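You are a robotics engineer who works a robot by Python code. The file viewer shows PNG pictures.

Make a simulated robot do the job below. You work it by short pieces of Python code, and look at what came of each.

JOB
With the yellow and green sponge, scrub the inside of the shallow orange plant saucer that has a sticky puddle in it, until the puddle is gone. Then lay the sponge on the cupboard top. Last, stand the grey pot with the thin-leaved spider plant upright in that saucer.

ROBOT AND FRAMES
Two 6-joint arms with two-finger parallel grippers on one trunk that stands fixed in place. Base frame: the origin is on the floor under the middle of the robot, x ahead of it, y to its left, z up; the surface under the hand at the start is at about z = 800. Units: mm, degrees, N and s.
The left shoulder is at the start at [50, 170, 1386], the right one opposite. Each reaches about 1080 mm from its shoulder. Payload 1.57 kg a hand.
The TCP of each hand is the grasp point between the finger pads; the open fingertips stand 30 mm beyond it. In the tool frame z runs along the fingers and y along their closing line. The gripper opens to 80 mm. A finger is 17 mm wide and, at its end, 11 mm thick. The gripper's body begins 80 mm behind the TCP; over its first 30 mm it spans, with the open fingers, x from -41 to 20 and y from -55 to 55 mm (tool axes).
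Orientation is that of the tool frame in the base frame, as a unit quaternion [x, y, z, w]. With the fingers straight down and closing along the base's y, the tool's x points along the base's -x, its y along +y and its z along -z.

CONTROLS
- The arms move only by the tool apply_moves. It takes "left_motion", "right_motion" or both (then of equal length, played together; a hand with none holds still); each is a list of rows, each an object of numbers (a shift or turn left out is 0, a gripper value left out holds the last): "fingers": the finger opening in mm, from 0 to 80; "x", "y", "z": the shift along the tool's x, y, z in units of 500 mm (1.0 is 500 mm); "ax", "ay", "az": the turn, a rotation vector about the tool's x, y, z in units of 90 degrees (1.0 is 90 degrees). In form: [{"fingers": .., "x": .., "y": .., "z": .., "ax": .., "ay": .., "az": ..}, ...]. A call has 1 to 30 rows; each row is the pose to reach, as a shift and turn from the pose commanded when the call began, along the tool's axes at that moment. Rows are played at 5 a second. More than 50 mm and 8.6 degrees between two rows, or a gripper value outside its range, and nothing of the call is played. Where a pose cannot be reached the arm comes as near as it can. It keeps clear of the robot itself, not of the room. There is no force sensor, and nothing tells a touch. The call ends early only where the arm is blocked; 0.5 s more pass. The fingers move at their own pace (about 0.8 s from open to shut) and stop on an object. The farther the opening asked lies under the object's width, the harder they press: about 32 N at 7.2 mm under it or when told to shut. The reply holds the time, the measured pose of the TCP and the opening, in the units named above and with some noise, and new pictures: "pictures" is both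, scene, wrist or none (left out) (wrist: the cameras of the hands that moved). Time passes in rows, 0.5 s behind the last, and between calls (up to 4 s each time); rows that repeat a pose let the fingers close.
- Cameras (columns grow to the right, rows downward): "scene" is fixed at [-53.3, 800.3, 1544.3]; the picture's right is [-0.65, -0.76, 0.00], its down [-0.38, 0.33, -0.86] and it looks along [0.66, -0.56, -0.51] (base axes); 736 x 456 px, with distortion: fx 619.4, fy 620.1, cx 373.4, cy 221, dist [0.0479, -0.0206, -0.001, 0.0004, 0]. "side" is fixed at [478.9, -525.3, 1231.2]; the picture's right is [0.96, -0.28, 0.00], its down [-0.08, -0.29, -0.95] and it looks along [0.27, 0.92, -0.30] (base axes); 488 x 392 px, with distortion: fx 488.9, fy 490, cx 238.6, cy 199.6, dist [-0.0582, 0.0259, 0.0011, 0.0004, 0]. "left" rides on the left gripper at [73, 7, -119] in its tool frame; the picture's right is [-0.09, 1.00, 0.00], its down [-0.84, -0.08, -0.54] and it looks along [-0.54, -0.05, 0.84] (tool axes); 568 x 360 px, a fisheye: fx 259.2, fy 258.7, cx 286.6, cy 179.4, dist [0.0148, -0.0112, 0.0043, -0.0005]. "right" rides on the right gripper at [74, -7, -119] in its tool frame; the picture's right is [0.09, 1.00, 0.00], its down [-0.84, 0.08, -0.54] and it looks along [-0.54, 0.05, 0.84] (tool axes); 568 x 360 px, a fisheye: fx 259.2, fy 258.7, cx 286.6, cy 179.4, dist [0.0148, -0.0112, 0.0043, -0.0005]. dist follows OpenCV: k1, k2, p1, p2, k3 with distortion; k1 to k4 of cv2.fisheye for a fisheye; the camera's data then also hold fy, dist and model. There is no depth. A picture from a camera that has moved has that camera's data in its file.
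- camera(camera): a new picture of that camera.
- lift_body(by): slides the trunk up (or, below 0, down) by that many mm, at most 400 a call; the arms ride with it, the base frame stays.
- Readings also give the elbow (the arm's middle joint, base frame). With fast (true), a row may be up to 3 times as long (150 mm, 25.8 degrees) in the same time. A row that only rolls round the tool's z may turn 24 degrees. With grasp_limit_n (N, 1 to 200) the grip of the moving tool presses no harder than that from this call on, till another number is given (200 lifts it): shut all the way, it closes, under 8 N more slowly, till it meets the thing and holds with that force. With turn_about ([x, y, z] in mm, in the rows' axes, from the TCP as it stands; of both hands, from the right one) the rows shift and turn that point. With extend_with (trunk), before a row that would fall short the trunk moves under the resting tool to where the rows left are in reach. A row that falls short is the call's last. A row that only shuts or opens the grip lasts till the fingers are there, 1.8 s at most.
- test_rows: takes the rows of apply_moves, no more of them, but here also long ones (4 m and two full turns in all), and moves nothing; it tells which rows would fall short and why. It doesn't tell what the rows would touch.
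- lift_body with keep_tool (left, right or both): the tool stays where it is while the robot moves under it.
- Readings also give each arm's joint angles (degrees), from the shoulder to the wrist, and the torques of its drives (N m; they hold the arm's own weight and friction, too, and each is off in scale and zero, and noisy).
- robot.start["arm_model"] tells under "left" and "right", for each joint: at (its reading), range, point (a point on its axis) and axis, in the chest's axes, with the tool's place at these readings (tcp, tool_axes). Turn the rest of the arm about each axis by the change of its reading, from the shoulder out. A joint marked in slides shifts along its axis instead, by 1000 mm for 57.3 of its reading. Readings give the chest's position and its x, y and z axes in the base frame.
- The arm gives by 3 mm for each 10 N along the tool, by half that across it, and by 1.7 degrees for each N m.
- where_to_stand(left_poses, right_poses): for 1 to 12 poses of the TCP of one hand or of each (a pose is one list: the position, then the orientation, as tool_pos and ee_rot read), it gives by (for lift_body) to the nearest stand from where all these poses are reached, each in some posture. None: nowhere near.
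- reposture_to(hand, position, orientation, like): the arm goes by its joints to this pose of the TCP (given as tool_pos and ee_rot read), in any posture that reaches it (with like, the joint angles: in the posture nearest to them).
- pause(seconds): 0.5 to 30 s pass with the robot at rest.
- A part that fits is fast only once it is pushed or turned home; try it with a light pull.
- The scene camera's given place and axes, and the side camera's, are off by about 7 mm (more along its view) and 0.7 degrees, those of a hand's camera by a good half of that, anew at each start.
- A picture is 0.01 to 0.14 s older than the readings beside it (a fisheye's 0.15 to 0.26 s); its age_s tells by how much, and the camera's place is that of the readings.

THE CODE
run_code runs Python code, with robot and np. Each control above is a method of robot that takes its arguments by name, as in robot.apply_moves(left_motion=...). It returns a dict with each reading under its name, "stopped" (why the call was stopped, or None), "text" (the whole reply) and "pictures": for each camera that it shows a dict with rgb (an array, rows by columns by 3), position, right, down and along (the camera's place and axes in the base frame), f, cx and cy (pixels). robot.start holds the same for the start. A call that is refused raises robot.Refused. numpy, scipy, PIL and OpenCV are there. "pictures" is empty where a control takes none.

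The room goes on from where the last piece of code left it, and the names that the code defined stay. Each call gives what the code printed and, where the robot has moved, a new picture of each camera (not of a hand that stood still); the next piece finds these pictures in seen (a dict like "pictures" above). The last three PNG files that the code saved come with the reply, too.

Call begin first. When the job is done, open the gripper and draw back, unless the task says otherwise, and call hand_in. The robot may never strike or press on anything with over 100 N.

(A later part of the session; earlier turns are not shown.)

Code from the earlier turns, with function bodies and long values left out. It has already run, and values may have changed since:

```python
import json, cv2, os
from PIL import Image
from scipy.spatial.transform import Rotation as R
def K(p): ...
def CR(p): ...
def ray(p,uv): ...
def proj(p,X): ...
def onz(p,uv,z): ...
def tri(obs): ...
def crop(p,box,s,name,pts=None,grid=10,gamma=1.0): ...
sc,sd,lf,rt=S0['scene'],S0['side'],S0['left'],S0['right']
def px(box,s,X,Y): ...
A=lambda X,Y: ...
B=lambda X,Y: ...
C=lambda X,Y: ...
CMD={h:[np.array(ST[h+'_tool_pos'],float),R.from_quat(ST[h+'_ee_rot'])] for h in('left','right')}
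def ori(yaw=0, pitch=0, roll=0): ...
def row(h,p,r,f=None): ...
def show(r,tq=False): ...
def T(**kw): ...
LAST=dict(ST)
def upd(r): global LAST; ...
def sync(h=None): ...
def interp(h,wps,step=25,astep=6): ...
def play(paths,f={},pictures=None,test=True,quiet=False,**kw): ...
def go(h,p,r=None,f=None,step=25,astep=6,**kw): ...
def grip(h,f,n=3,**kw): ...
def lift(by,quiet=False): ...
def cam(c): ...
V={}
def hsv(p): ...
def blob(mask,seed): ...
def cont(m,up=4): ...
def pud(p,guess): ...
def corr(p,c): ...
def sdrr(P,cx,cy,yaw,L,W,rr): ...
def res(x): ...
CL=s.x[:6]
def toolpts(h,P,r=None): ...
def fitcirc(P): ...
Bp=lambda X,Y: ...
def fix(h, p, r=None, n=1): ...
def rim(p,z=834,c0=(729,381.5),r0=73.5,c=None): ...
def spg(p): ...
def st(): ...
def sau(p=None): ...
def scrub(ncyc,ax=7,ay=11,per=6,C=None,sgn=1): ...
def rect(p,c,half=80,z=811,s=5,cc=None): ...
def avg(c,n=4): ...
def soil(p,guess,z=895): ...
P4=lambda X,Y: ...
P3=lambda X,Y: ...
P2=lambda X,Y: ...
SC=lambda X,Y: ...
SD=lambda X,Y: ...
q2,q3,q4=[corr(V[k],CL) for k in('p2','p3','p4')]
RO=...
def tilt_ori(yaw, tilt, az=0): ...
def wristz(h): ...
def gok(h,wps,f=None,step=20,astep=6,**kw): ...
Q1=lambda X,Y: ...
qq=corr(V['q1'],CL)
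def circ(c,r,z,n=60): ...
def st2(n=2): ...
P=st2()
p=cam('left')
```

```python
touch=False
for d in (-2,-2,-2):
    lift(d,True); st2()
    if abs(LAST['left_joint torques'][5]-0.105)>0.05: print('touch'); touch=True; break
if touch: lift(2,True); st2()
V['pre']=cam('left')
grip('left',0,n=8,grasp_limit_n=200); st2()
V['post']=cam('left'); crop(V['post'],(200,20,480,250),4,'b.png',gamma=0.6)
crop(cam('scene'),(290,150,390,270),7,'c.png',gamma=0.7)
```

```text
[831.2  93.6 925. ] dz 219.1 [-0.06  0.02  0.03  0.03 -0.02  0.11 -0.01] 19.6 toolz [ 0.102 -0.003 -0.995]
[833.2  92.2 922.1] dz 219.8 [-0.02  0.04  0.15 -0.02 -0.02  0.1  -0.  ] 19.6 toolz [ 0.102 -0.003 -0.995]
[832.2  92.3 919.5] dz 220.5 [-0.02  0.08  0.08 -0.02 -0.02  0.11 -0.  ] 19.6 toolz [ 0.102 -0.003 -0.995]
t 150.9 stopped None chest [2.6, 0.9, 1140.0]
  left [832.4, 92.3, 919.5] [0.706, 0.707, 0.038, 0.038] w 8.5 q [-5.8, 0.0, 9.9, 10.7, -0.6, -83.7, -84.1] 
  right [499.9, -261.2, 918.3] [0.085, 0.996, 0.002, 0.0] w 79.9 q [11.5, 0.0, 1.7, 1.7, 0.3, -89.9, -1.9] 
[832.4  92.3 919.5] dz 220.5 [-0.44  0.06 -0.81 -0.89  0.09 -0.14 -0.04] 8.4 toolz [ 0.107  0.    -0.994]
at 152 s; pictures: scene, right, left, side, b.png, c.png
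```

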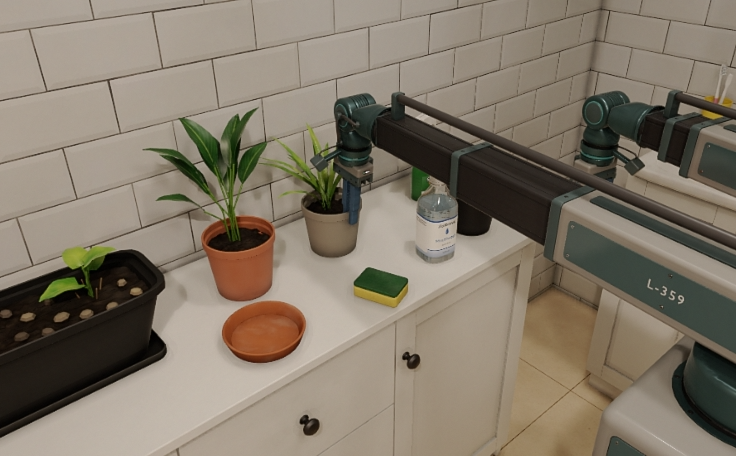

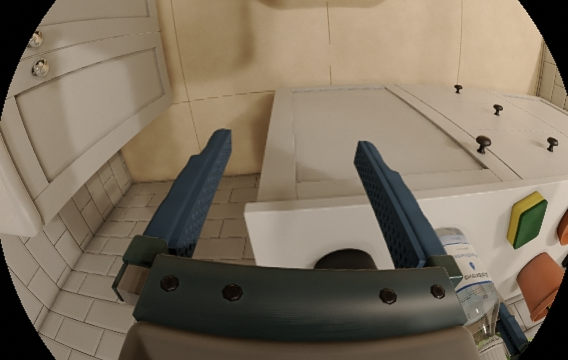

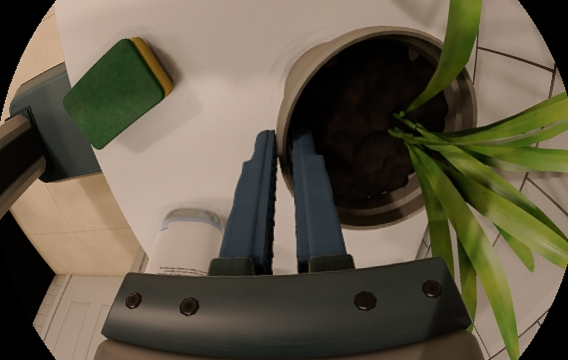

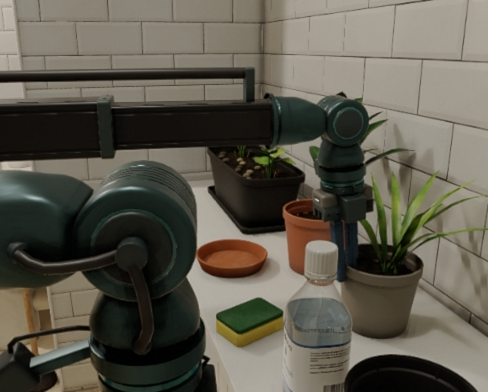

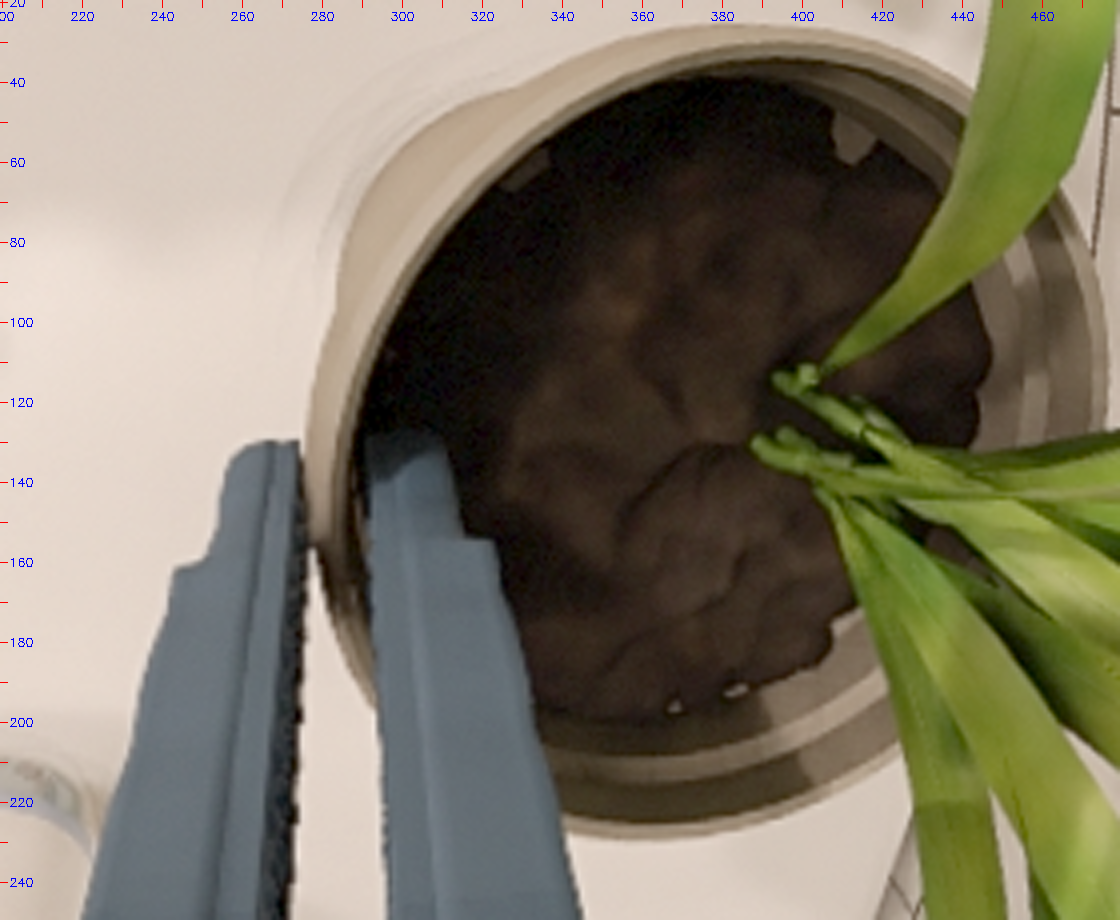

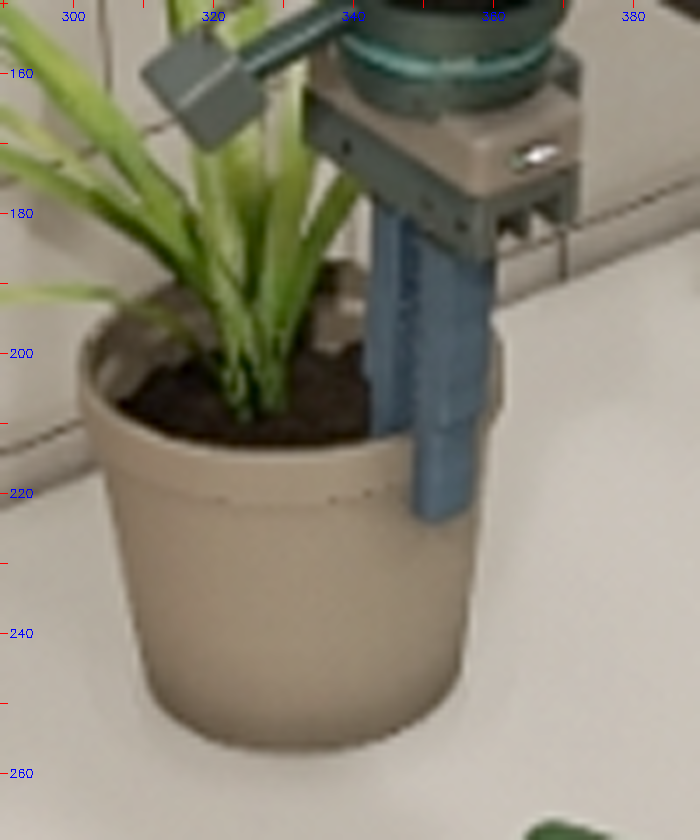

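```python
lift(6,True); st2()
lift(10,True); st2()
V['up']=cam('left'); crop(V['up'],(200,20,480,250),4,'a.png',gamma=0.6)
V['sdup']=cam('side'); crop(V['sdup'],(318,160,468,350),6,'b.png',gamma=0.7)
V['scup']=cam('scene'); crop(V['scup'],(280,140,390,270),7,'c.png',gamma=0.7)
```

```text
[833.1  93.8 925.7] dz 219.7 [ 0.15  0.04 -0.42 -0.19 -0.1   0.2   0.01] 8.4 toolz [ 0.103 -0.004 -0.995]
[831.3  93.3 935.3] dz 220.5 [-0.26  0.04  4.3   4.31  0.01  1.5   0.06] 8.3 toolz [ 0.09   0.003 -0.996]
at 156 s; pictures: scene, right, left, side, a.png, b.png, c.png
```

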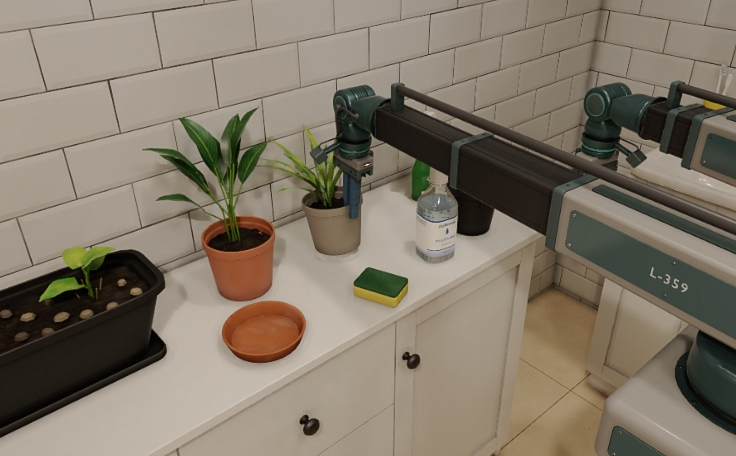

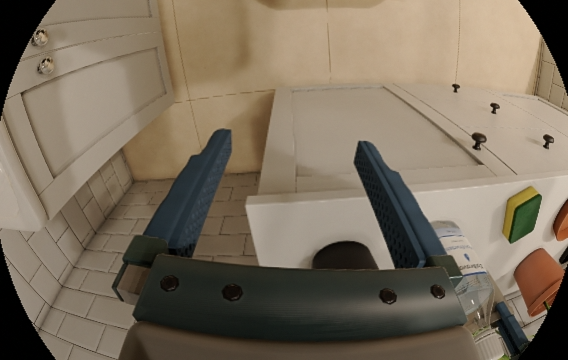

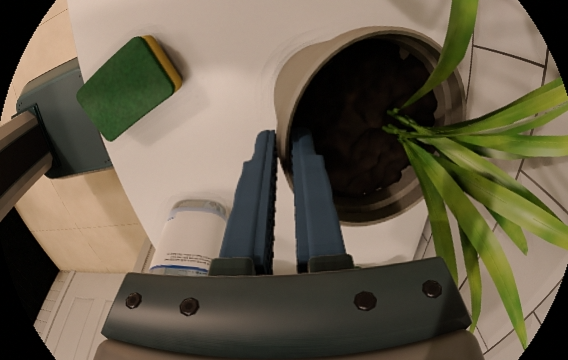

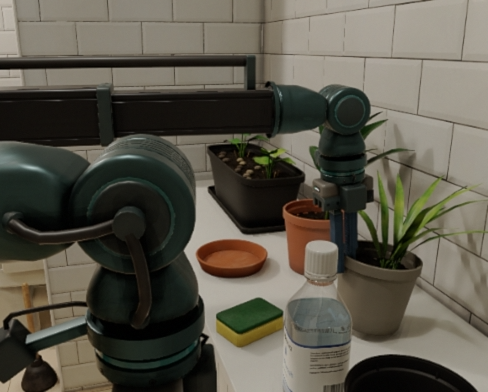

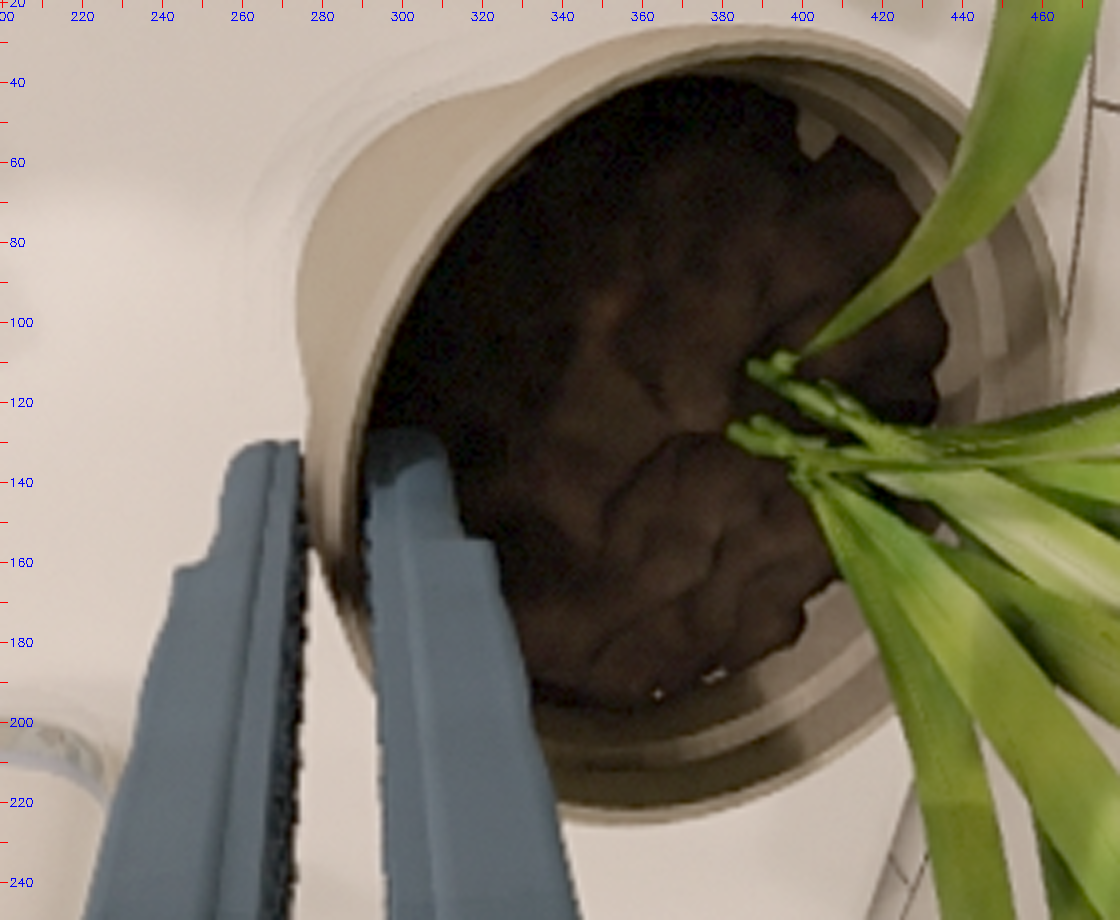

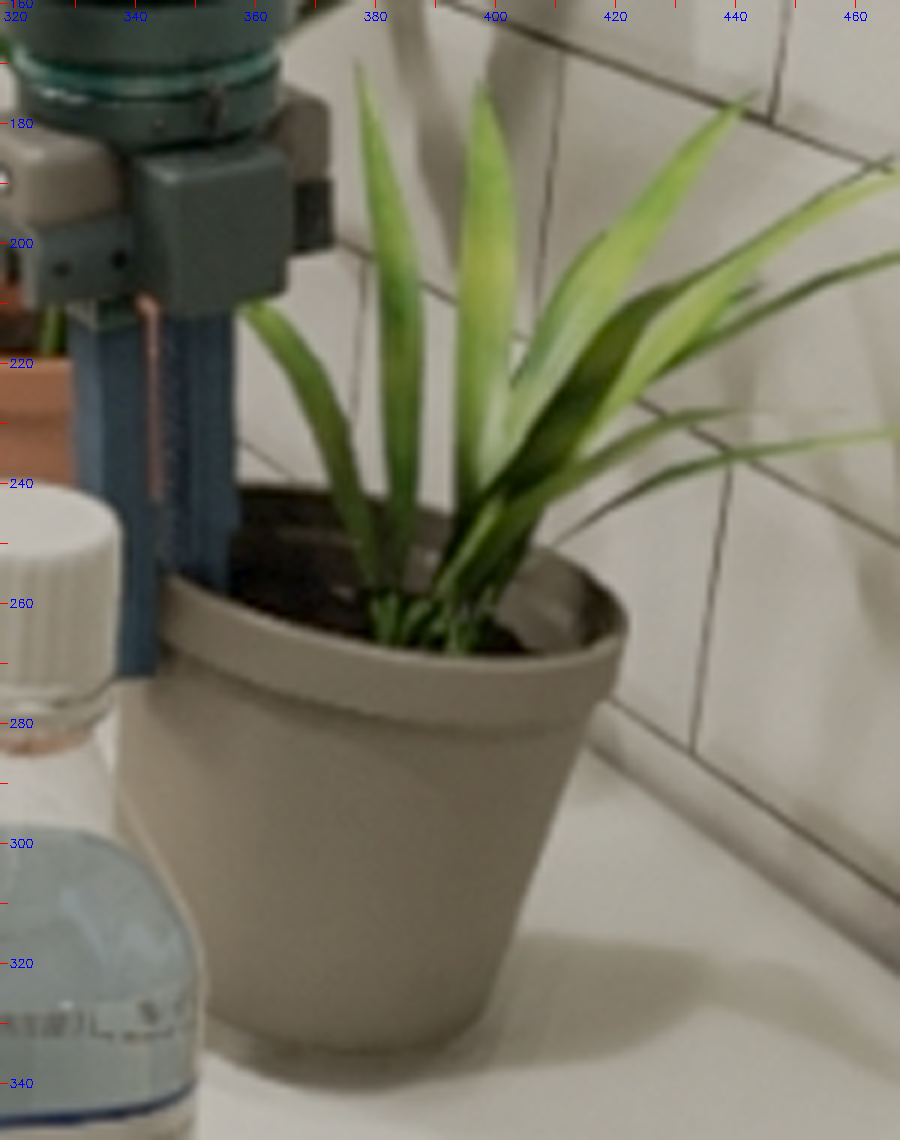

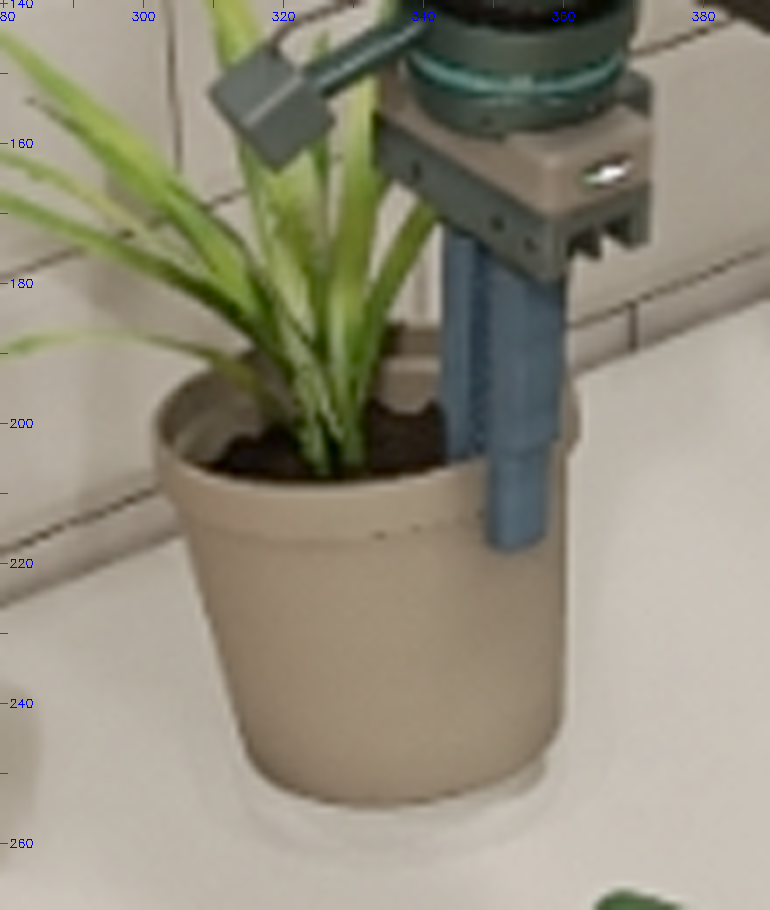

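```python
gok('left',[(CMD['left'][0][:2]+[-10,0],tilt_ori(-90,9))],step=4,astep=1,quiet=True); st2()
gok('left',[(CMD['left'][0][:2]+[-15,0],tilt_ori(-90,13))],step=4,astep=1,quiet=True); st2()
V['up']=cam('left'); crop(V['up'],(200,20,480,250),4,'a.png',gamma=0.6)
V['sdup']=cam('side'); crop(V['sdup'],(298,160,468,350),6,'b.png',gamma=0.7)
V['scup']=cam('scene'); crop(V['scup'],(280,140,390,270),7,'c.png',gamma=0.7)
```

```text
[821.1  92.9 935.4] dz 220.2 [ 0.03  0.06  0.1  -0.29 -0.11  0.84 -0.02] 8.3 toolz [ 0.154  0.001 -0.988]
[807.4  92.4 939.9] dz 215.7 [-0.05  0.06  0.06 -0.04 -0.12  1.02 -0.01] 8.3 toolz [ 0.226  0.001 -0.974]
at 160 s; pictures: scene, left, side, a.png, b.png, c.png
```

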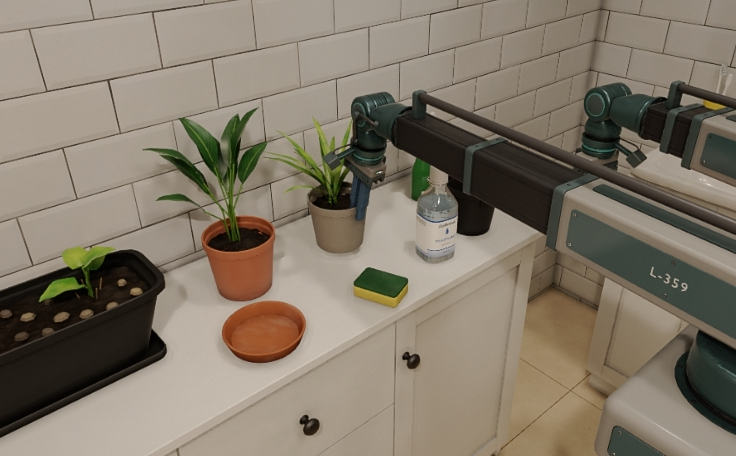

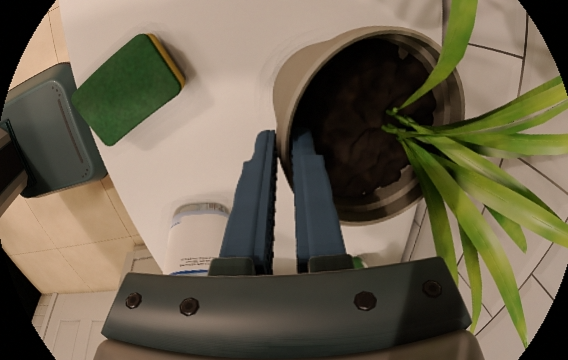

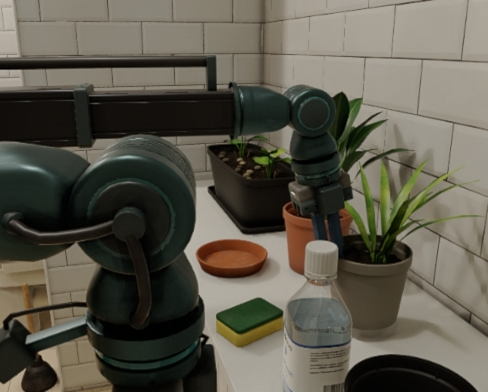

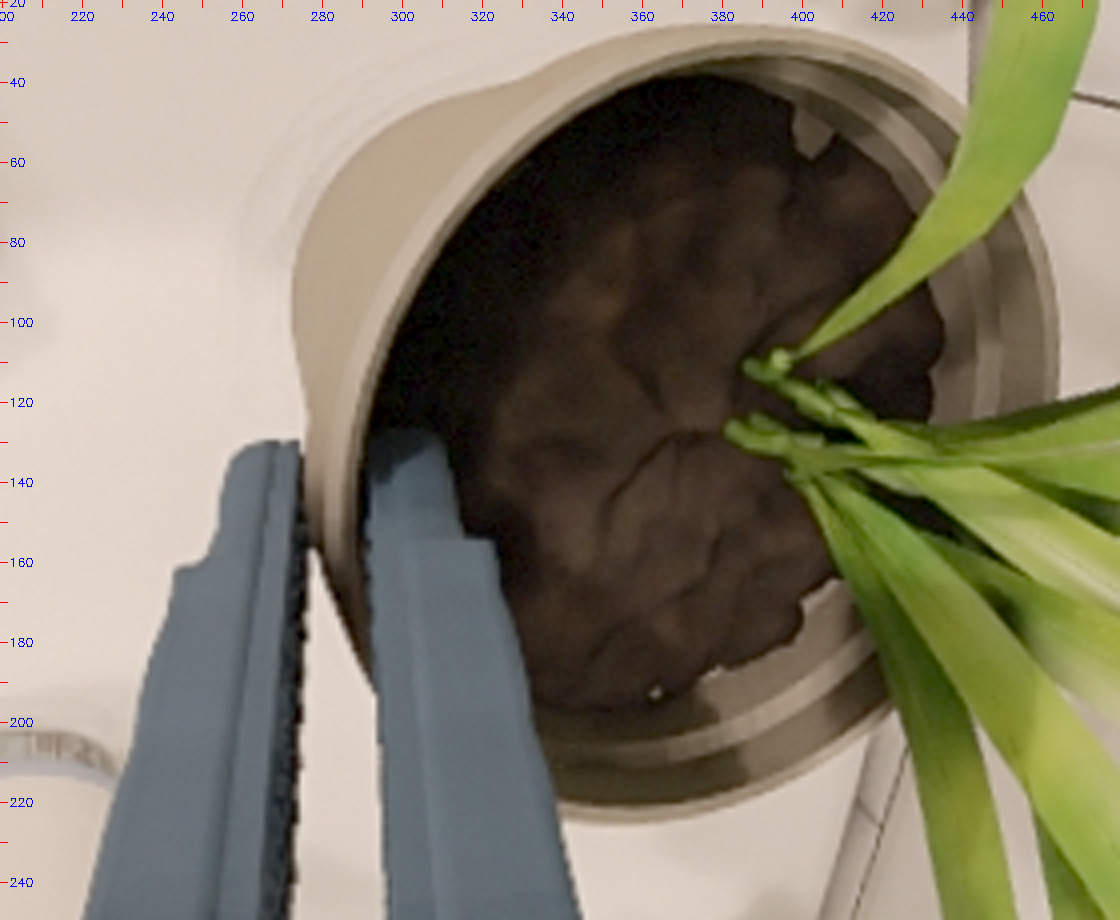

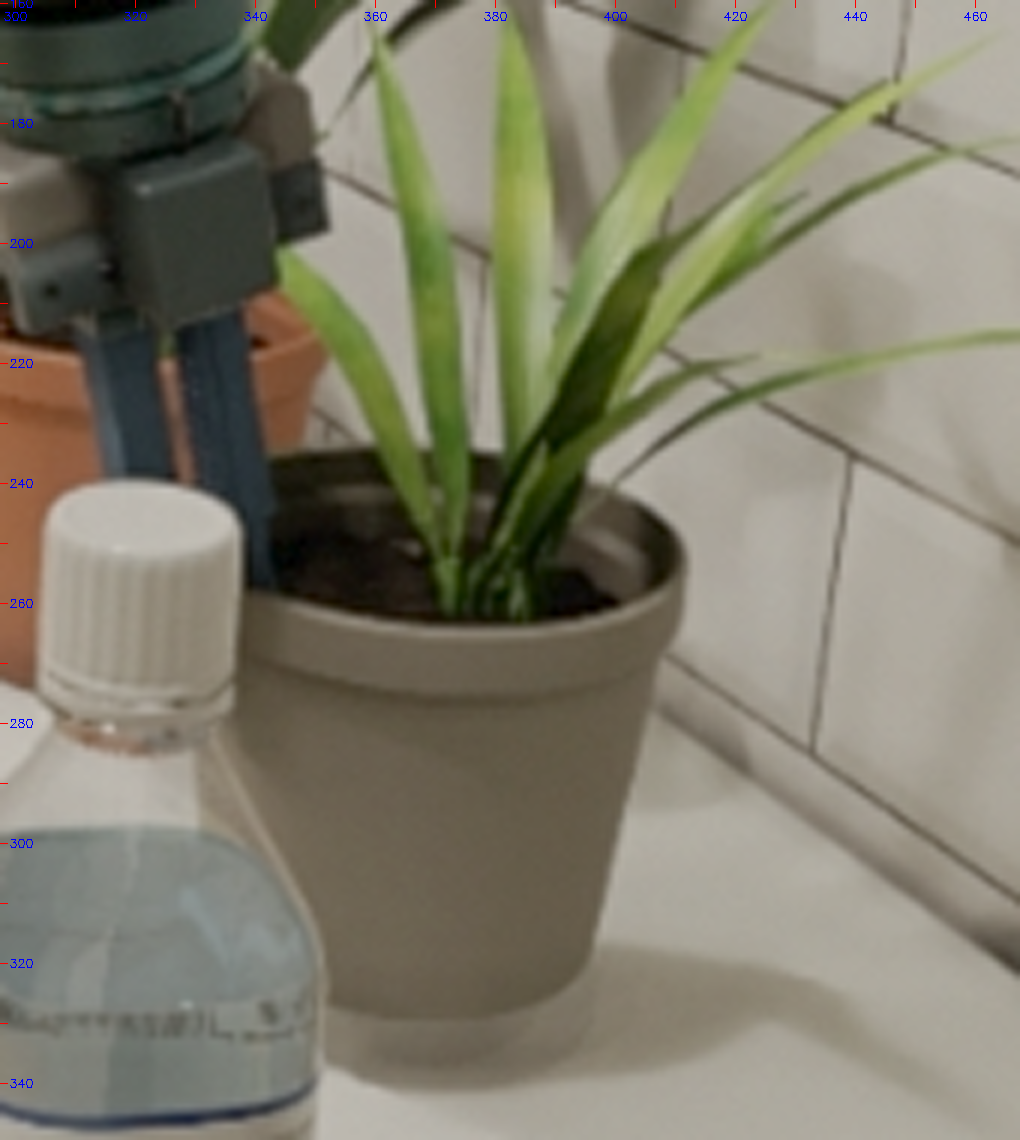

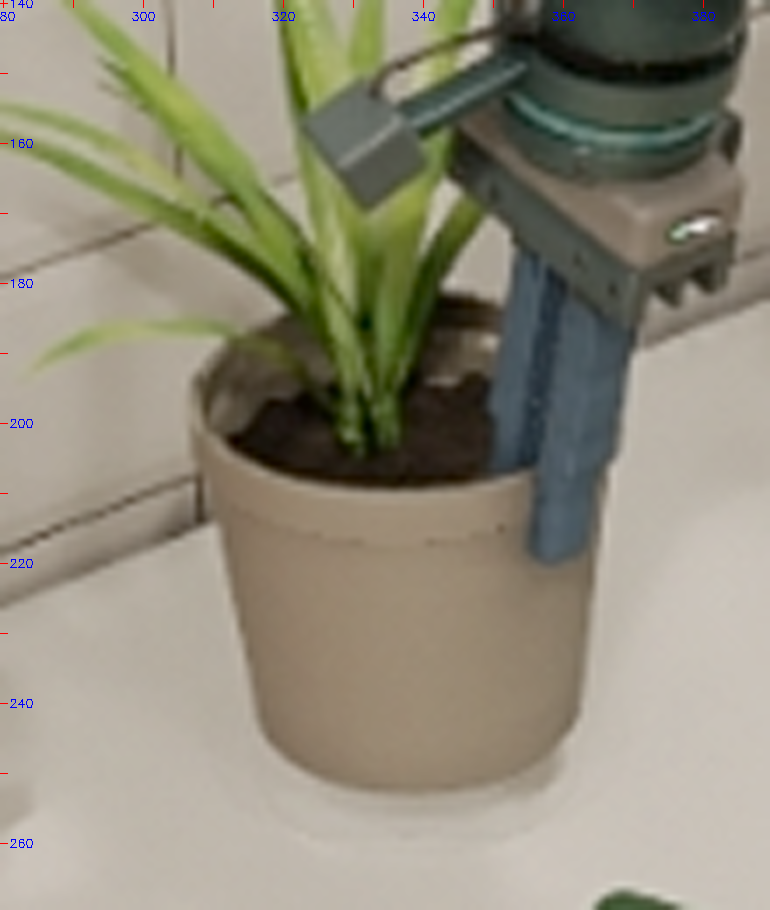

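```python
def greenmask(p):
    rgb=p['rgb'].astype(int); H=hsv(p)
    g=(rgb[...,1]>=rgb[...,0]-2)&(rgb[...,1]>rgb[...,2]+4)&(H[...,1]>50)
    dark=H[...,2]<45
    fing=(rgb[...,2]>rgb[...,0]+3)
    unk=fing.copy()
    if p['model']=='fisheye':
        unk[258:]=True; unk|=(rgb.sum(2)<8)
    k=np.ones((5,5),np.uint8)
    return cv2.dilate(g.astype(np.uint8),k)>0, cv2.dilate((unk|dark).astype(np.uint8),k)>0
def carve(views,xs,ys,zs,minv=4):
    G=np.stack(np.meshgrid(xs,ys,zs,indexing='ij'),-1).reshape(-1,3).astype(float)
    yes=np.zeros(len(G),int); no=yes.copy()
    for p in views:
        g,u=greenmask(p); uv=proj(p,G).round().astype(int); h,w=g.shape
        ins=(uv[:,0]>=0)&(uv[:,0]<w)&(uv[:,1]>=0)&(uv[:,1]<h); uv=np.clip(uv,0,[w-1,h-1])
        gg=g[uv[:,1],uv[:,0]]; uu=u[uv[:,1],uv[:,0]]
        yes+=ins&gg; no+=ins&~gg&~uu
    return G[(yes>=minv)&(no==0)]
def shifted(p,d):
    q=dict(p); q['position']=p['position']+np.array(d); return q
off=[-3.5,-7,11]
views=[corr(V[k],CL) for k in('s','h0','p1','p2','p3','p4')]+[shifted(V['sc2'],off),shifted(V['sd2'],off)]
TP=carve(views,np.arange(780,1050,4),np.arange(200,520,4),np.arange(900,1200,4))
print(len(TP),TP.min(0),TP.max(0))
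for z in range(920,1180,30):
    m=(TP[:,2]>=z)&(TP[:,2]<z+30)
    if m.any(): print(z,[ (y,int(TP[m&(TP[:,1]>=y)&(TP[:,1]<y+40),0].min())) for y in range(200,520,40) if (m&(TP[:,1]>=y)&(TP[:,1]<y+40)).any()])
views=[corr(V[k],CL) for k in('p2','p3','p4','q1')]+[shifted(V['sc2'],off),shifted(V['sd2'],off)]
GP=carve(views,np.arange(820,1060,4),np.arange(-60,250,4),np.arange(900,1090,4))
print(len(GP),GP.min(0),GP.max(0))
im=np.full((900,800,3),255,np.uint8)
def dr(P,col):
    for X in P: cv2.circle(im,(int((620-X[1])*1.2),int((1100-X[0])*1.5)),2,col,-1)
dr(TP,(0,120,0)); dr(GP,(160,200,0)); dr(GP+[729-896,381-93,8],(255,160,0)); dr(circ((890,322),70,0),(200,60,0)); dr(circ((729,381),74,0),(200,60,0)); dr(circ((896,93),66,0),(90,90,90))
Image.fromarray(im).save('a.png')
```

```text
26722 [808. 216. 900.] [1048.  516. 1168.]
920 [(280, 896), (320, 900), (360, 1048)]
950 [(280, 908), (320, 908), (360, 924), (400, 1000)]
980 [(240, 996), (280, 900), (320, 908), (360, 908), (400, 912), (440, 956)]
1010 [(240, 900), (280, 888), (320, 888), (360, 892), (400, 904), (440, 920)]
1040 [(200, 920), (240, 860), (280, 864), (320, 872), (360, 884), (400, 908)]
1070 [(200, 900), (240, 860), (280, 868), (320, 884), (360, 900), (400, 920), (440, 808), (480, 808)]
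1100 [(200, 848), (240, 844), (280, 864), (320, 880), (360, 900), (400, 920), (440, 960)]
1130 [(200, 928), (240, 884), (280, 872), (320, 884), (360, 912)]
1160 [(240, 884), (280, 892)]
18056 [860. -36. 900.] [1056.  248. 1088.]
at 160 s; pictures: a.png
```

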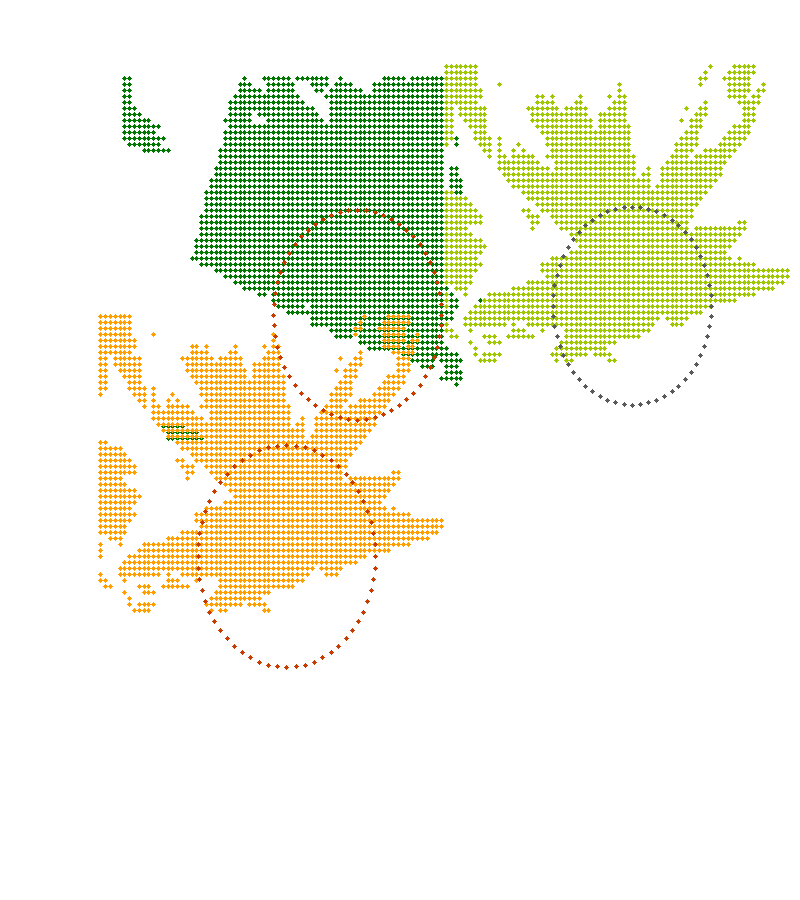

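```python
for nm,o in dict(c2=[(q3,P3(1025,620)),(q2,P2(915,918))],i=[(q3,P3(1025,845)),(q2,P2(803,1055))],j=[(q4,P4(275,950)),(q3,P3(605,1100)),(q2,P2(248,935))]).items(): print(nm,tri(o))
gok('left',[(CMD['left'][0][:2]+[-20,0],tilt_ori(-90,12.5))],step=5,quiet=True)
lift(40,True); st2()
crop(V['p1'],(400,60,568,290),5,'a.png',gamma=0.7); crop(V['p2'],(400,90,568,310),5,'b.png',gamma=0.7); crop(V['sc2'],(130,90,290,260),6,'c.png',gamma=0.7)
```

```text
c2 (array([1030.8,  181.5,  995.9]), [[-0.1, -0.1], [-0.0, 0.1]])
i (array([1040.1,  140.1, 1034.5]), [[-0.8, -1.7], [-0.6, 1.6]])
j (array([1020.2,   -7.1,  991.4]), [[-0.7, 0.5], [-0.3, -0.4], [0.6, 0.1]])
[787.7  92.9 980.5] dz 215.5 [-0.01  0.06 -0.29 -0.12 -0.14  0.97  0.01] 9.3 toolz [ 0.216 -0.    -0.976]
at 163 s; pictures: scene, right, left, side, a.png, b.png, c.png
```

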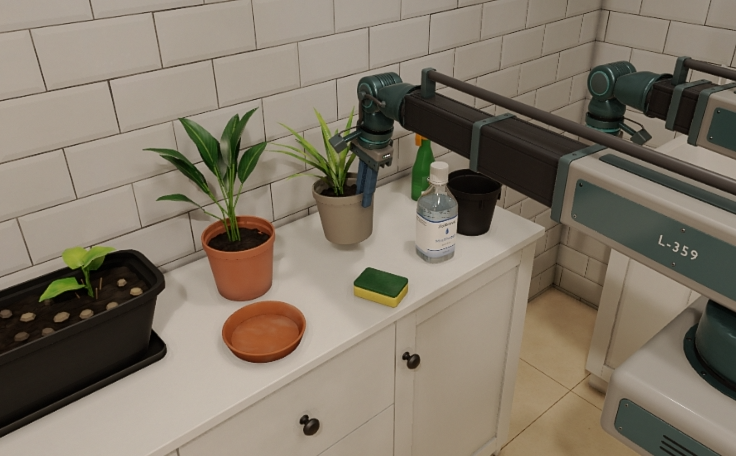

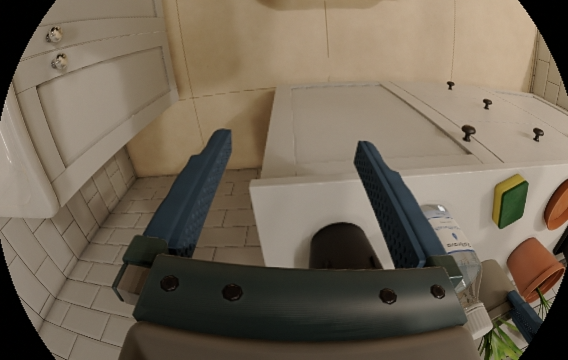

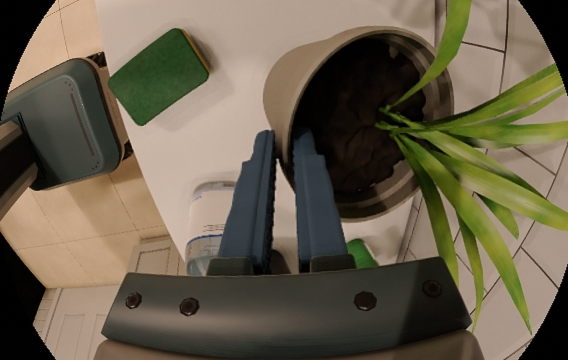

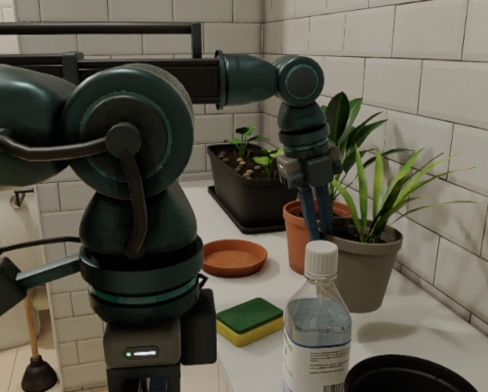

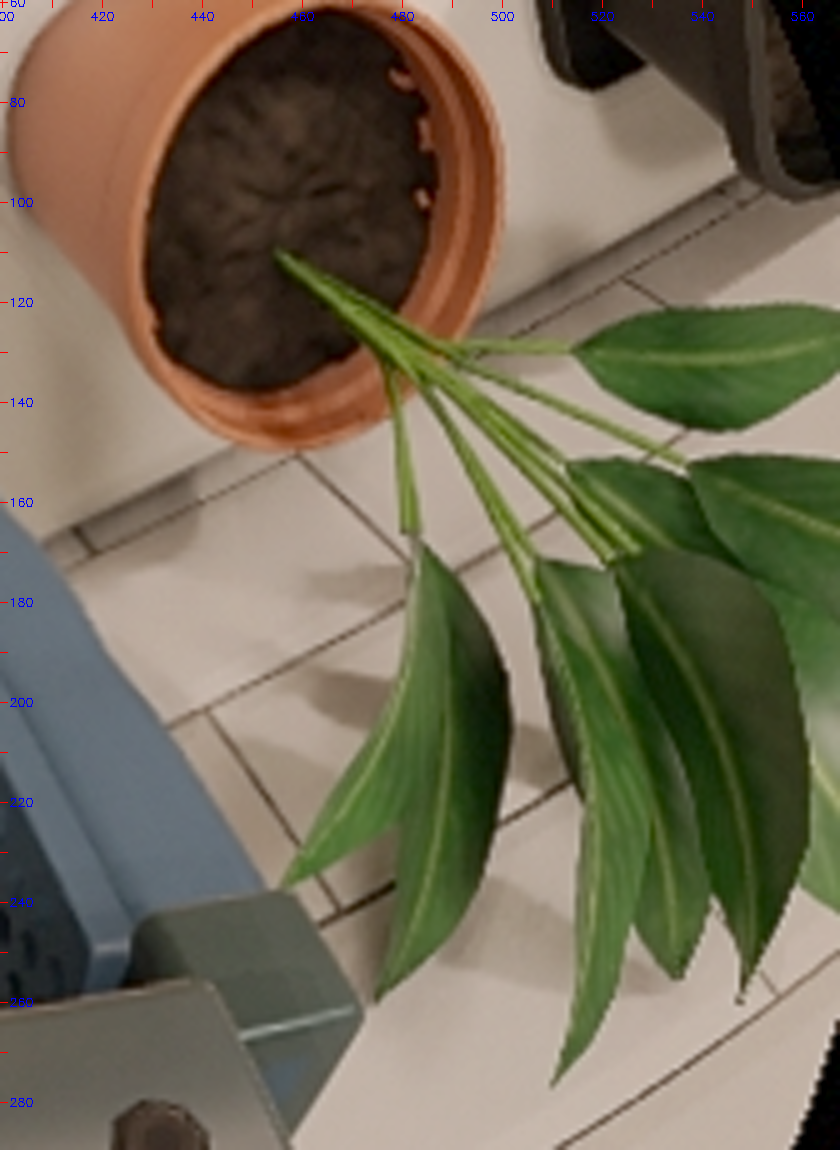

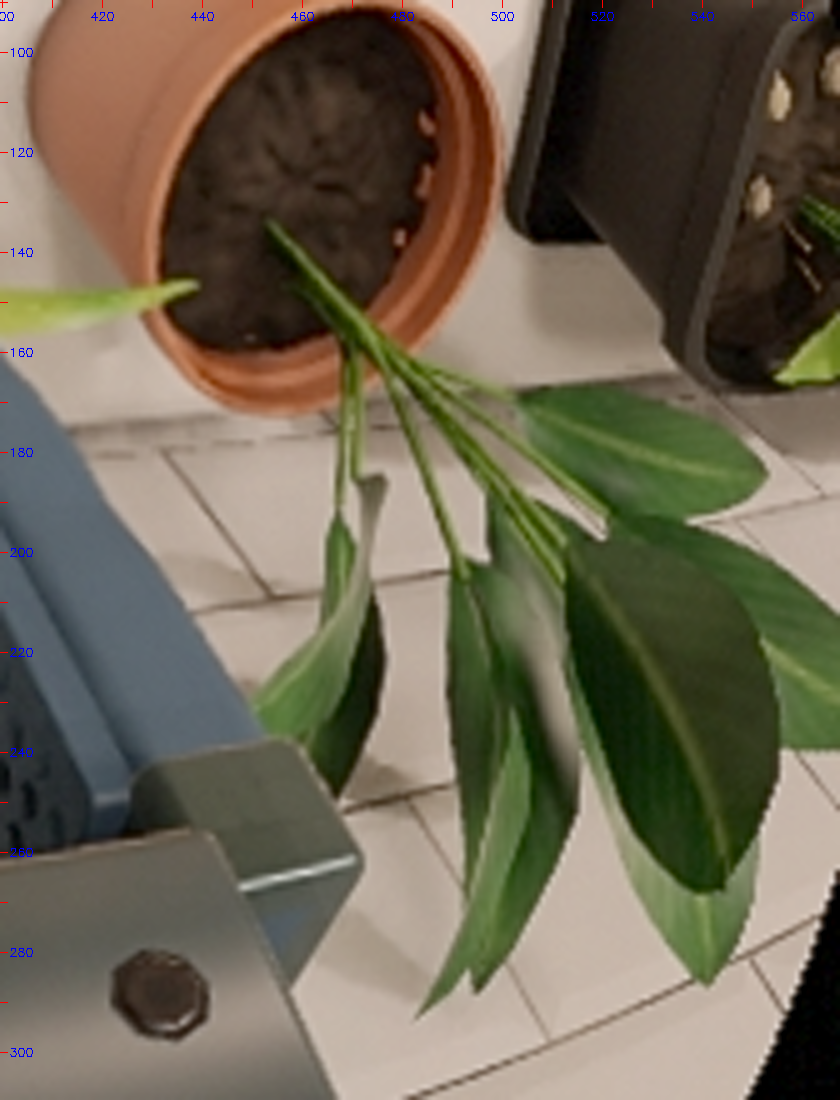

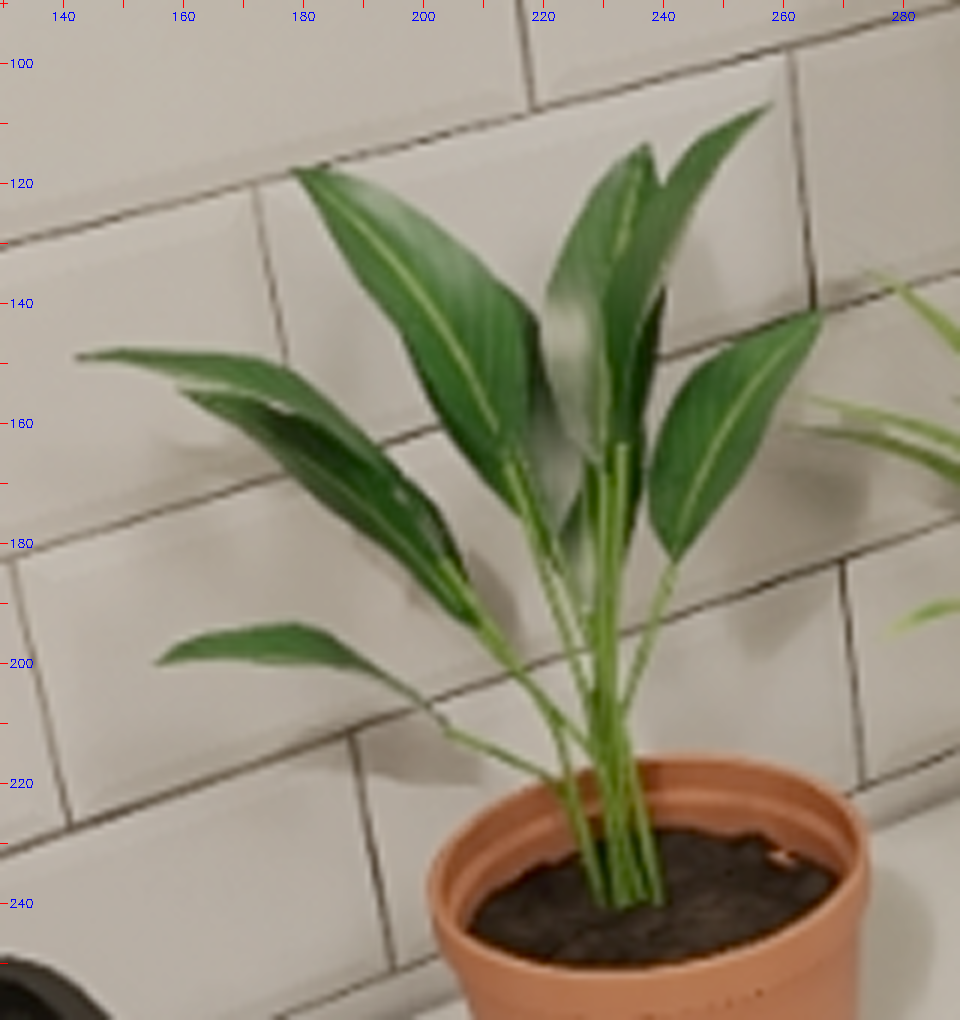

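```python
a=cam('left'); robot.pause(seconds=2); st2(); b=cam('left')
def flow(a,b,box=(300,40,440,200)):
    x0,y0,x1,y1=box
    ga=cv2.cvtColor(a['rgb'],cv2.COLOR_RGB2GRAY); gb=cv2.cvtColor(b['rgb'],cv2.COLOR_RGB2GRAY)
    pts=np.float32([[381,125],[386,109],[392,47],[405,140]]).reshape(-1,1,2)
    q,s_,e=cv2.calcOpticalFlowPyrLK(ga,gb,pts,None,winSize=(21,21),maxLevel=2); return (q-pts).reshape(-1,2).round(1).tolist()
print(flow(a,b)); V['hang']=b
crop(b,(240,10,480,240),4,'a.png',gamma=0.6)
V['sdup']=cam('side'); crop(V['sdup'],(288,140,468,330),6,'b.png',gamma=0.7)
V['scup']=cam('scene'); crop(V['scup'],(280,130,390,260),7,'c.png',gamma=0.7)
T1=lambda X,Y:px((400,60),5,X,Y); T2=lambda X,Y:px((400,90),5,X,Y); TS=lambda X,Y:px((130,90),6,X,Y)
q1=corr(V['p1'],CL); ss=shifted(sc,off)
print(tri([(q1,T1(572,350)),(q2,T2(515,402)),(ss,TS(445,735))]))
print(tri([(q1,T1(688,463)),(q2,T2(610,517)),(ss,TS(447,562))]))
print(tri([(q1,T1(615,560)),(q2,T2(568,548)),(ss,TS(622,445))]))
print(tri([(q1,T1(552,1085)),(q2,T2(415,1018)),(ss,TS(772,103))]))
print(tri([(q1,T1(282,887)),(ss,TS(822,312))]),tri([(q1,T1(412,535)),(q2,T2(357,478)),(ss,TS(675,560))]))
print(tri([(q1,T1(280,255)),(q2,T2(270,222)),(ss,TS(635,905))]))
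```

```text
[787.7  92.9 980.6] dz 215.4 [-0.04  0.05  0.06 -0.14 -0.13  0.96 -0.  ] 9.3 toolz [ 0.216 -0.    -0.976]
[[-0.20000000298023224, -0.10000000149011612], [-0.10000000149011612, -0.0], [-0.10000000149011612, 0.10000000149011612], [-0.10000000149011612, -0.10000000149011612]]
(array([929. , 374.9, 979.1]), [[-0.2, -1.0], [-1.3, -1.5], [-1.4, -1.9]])
(array([ 928.5,  365.2, 1037.1]), [[-0.4, -1.1], [-1.1, -1.8], [-1.2, -2.0]])
(array([ 910.7,  310.4, 1065.4]), [[-0.1, -0.8], [-1.1, -1.7], [-0.8, -1.5]])
(array([ 941.6,  230.4, 1146.9]), [[-6.4, 4.9], [5.2, -5.3], [-1.6, -0.7]])
(array([ 948.9,  213.1, 1069.2]), [[-0.9, -1.3], [-0.4, -0.8]]) (array([ 928.9,  287.8, 1010.2]), [[-0.8, -1.1], [-0.3, -0.3], [-0.7, -1.0]])
(array([910.9, 324. , 899.1]), [[0.7, -0.7], [-0.4, 0.9], [0.6, 0.2]])
at 166 s; pictures: scene, side, a.png, b.png, c.png
```

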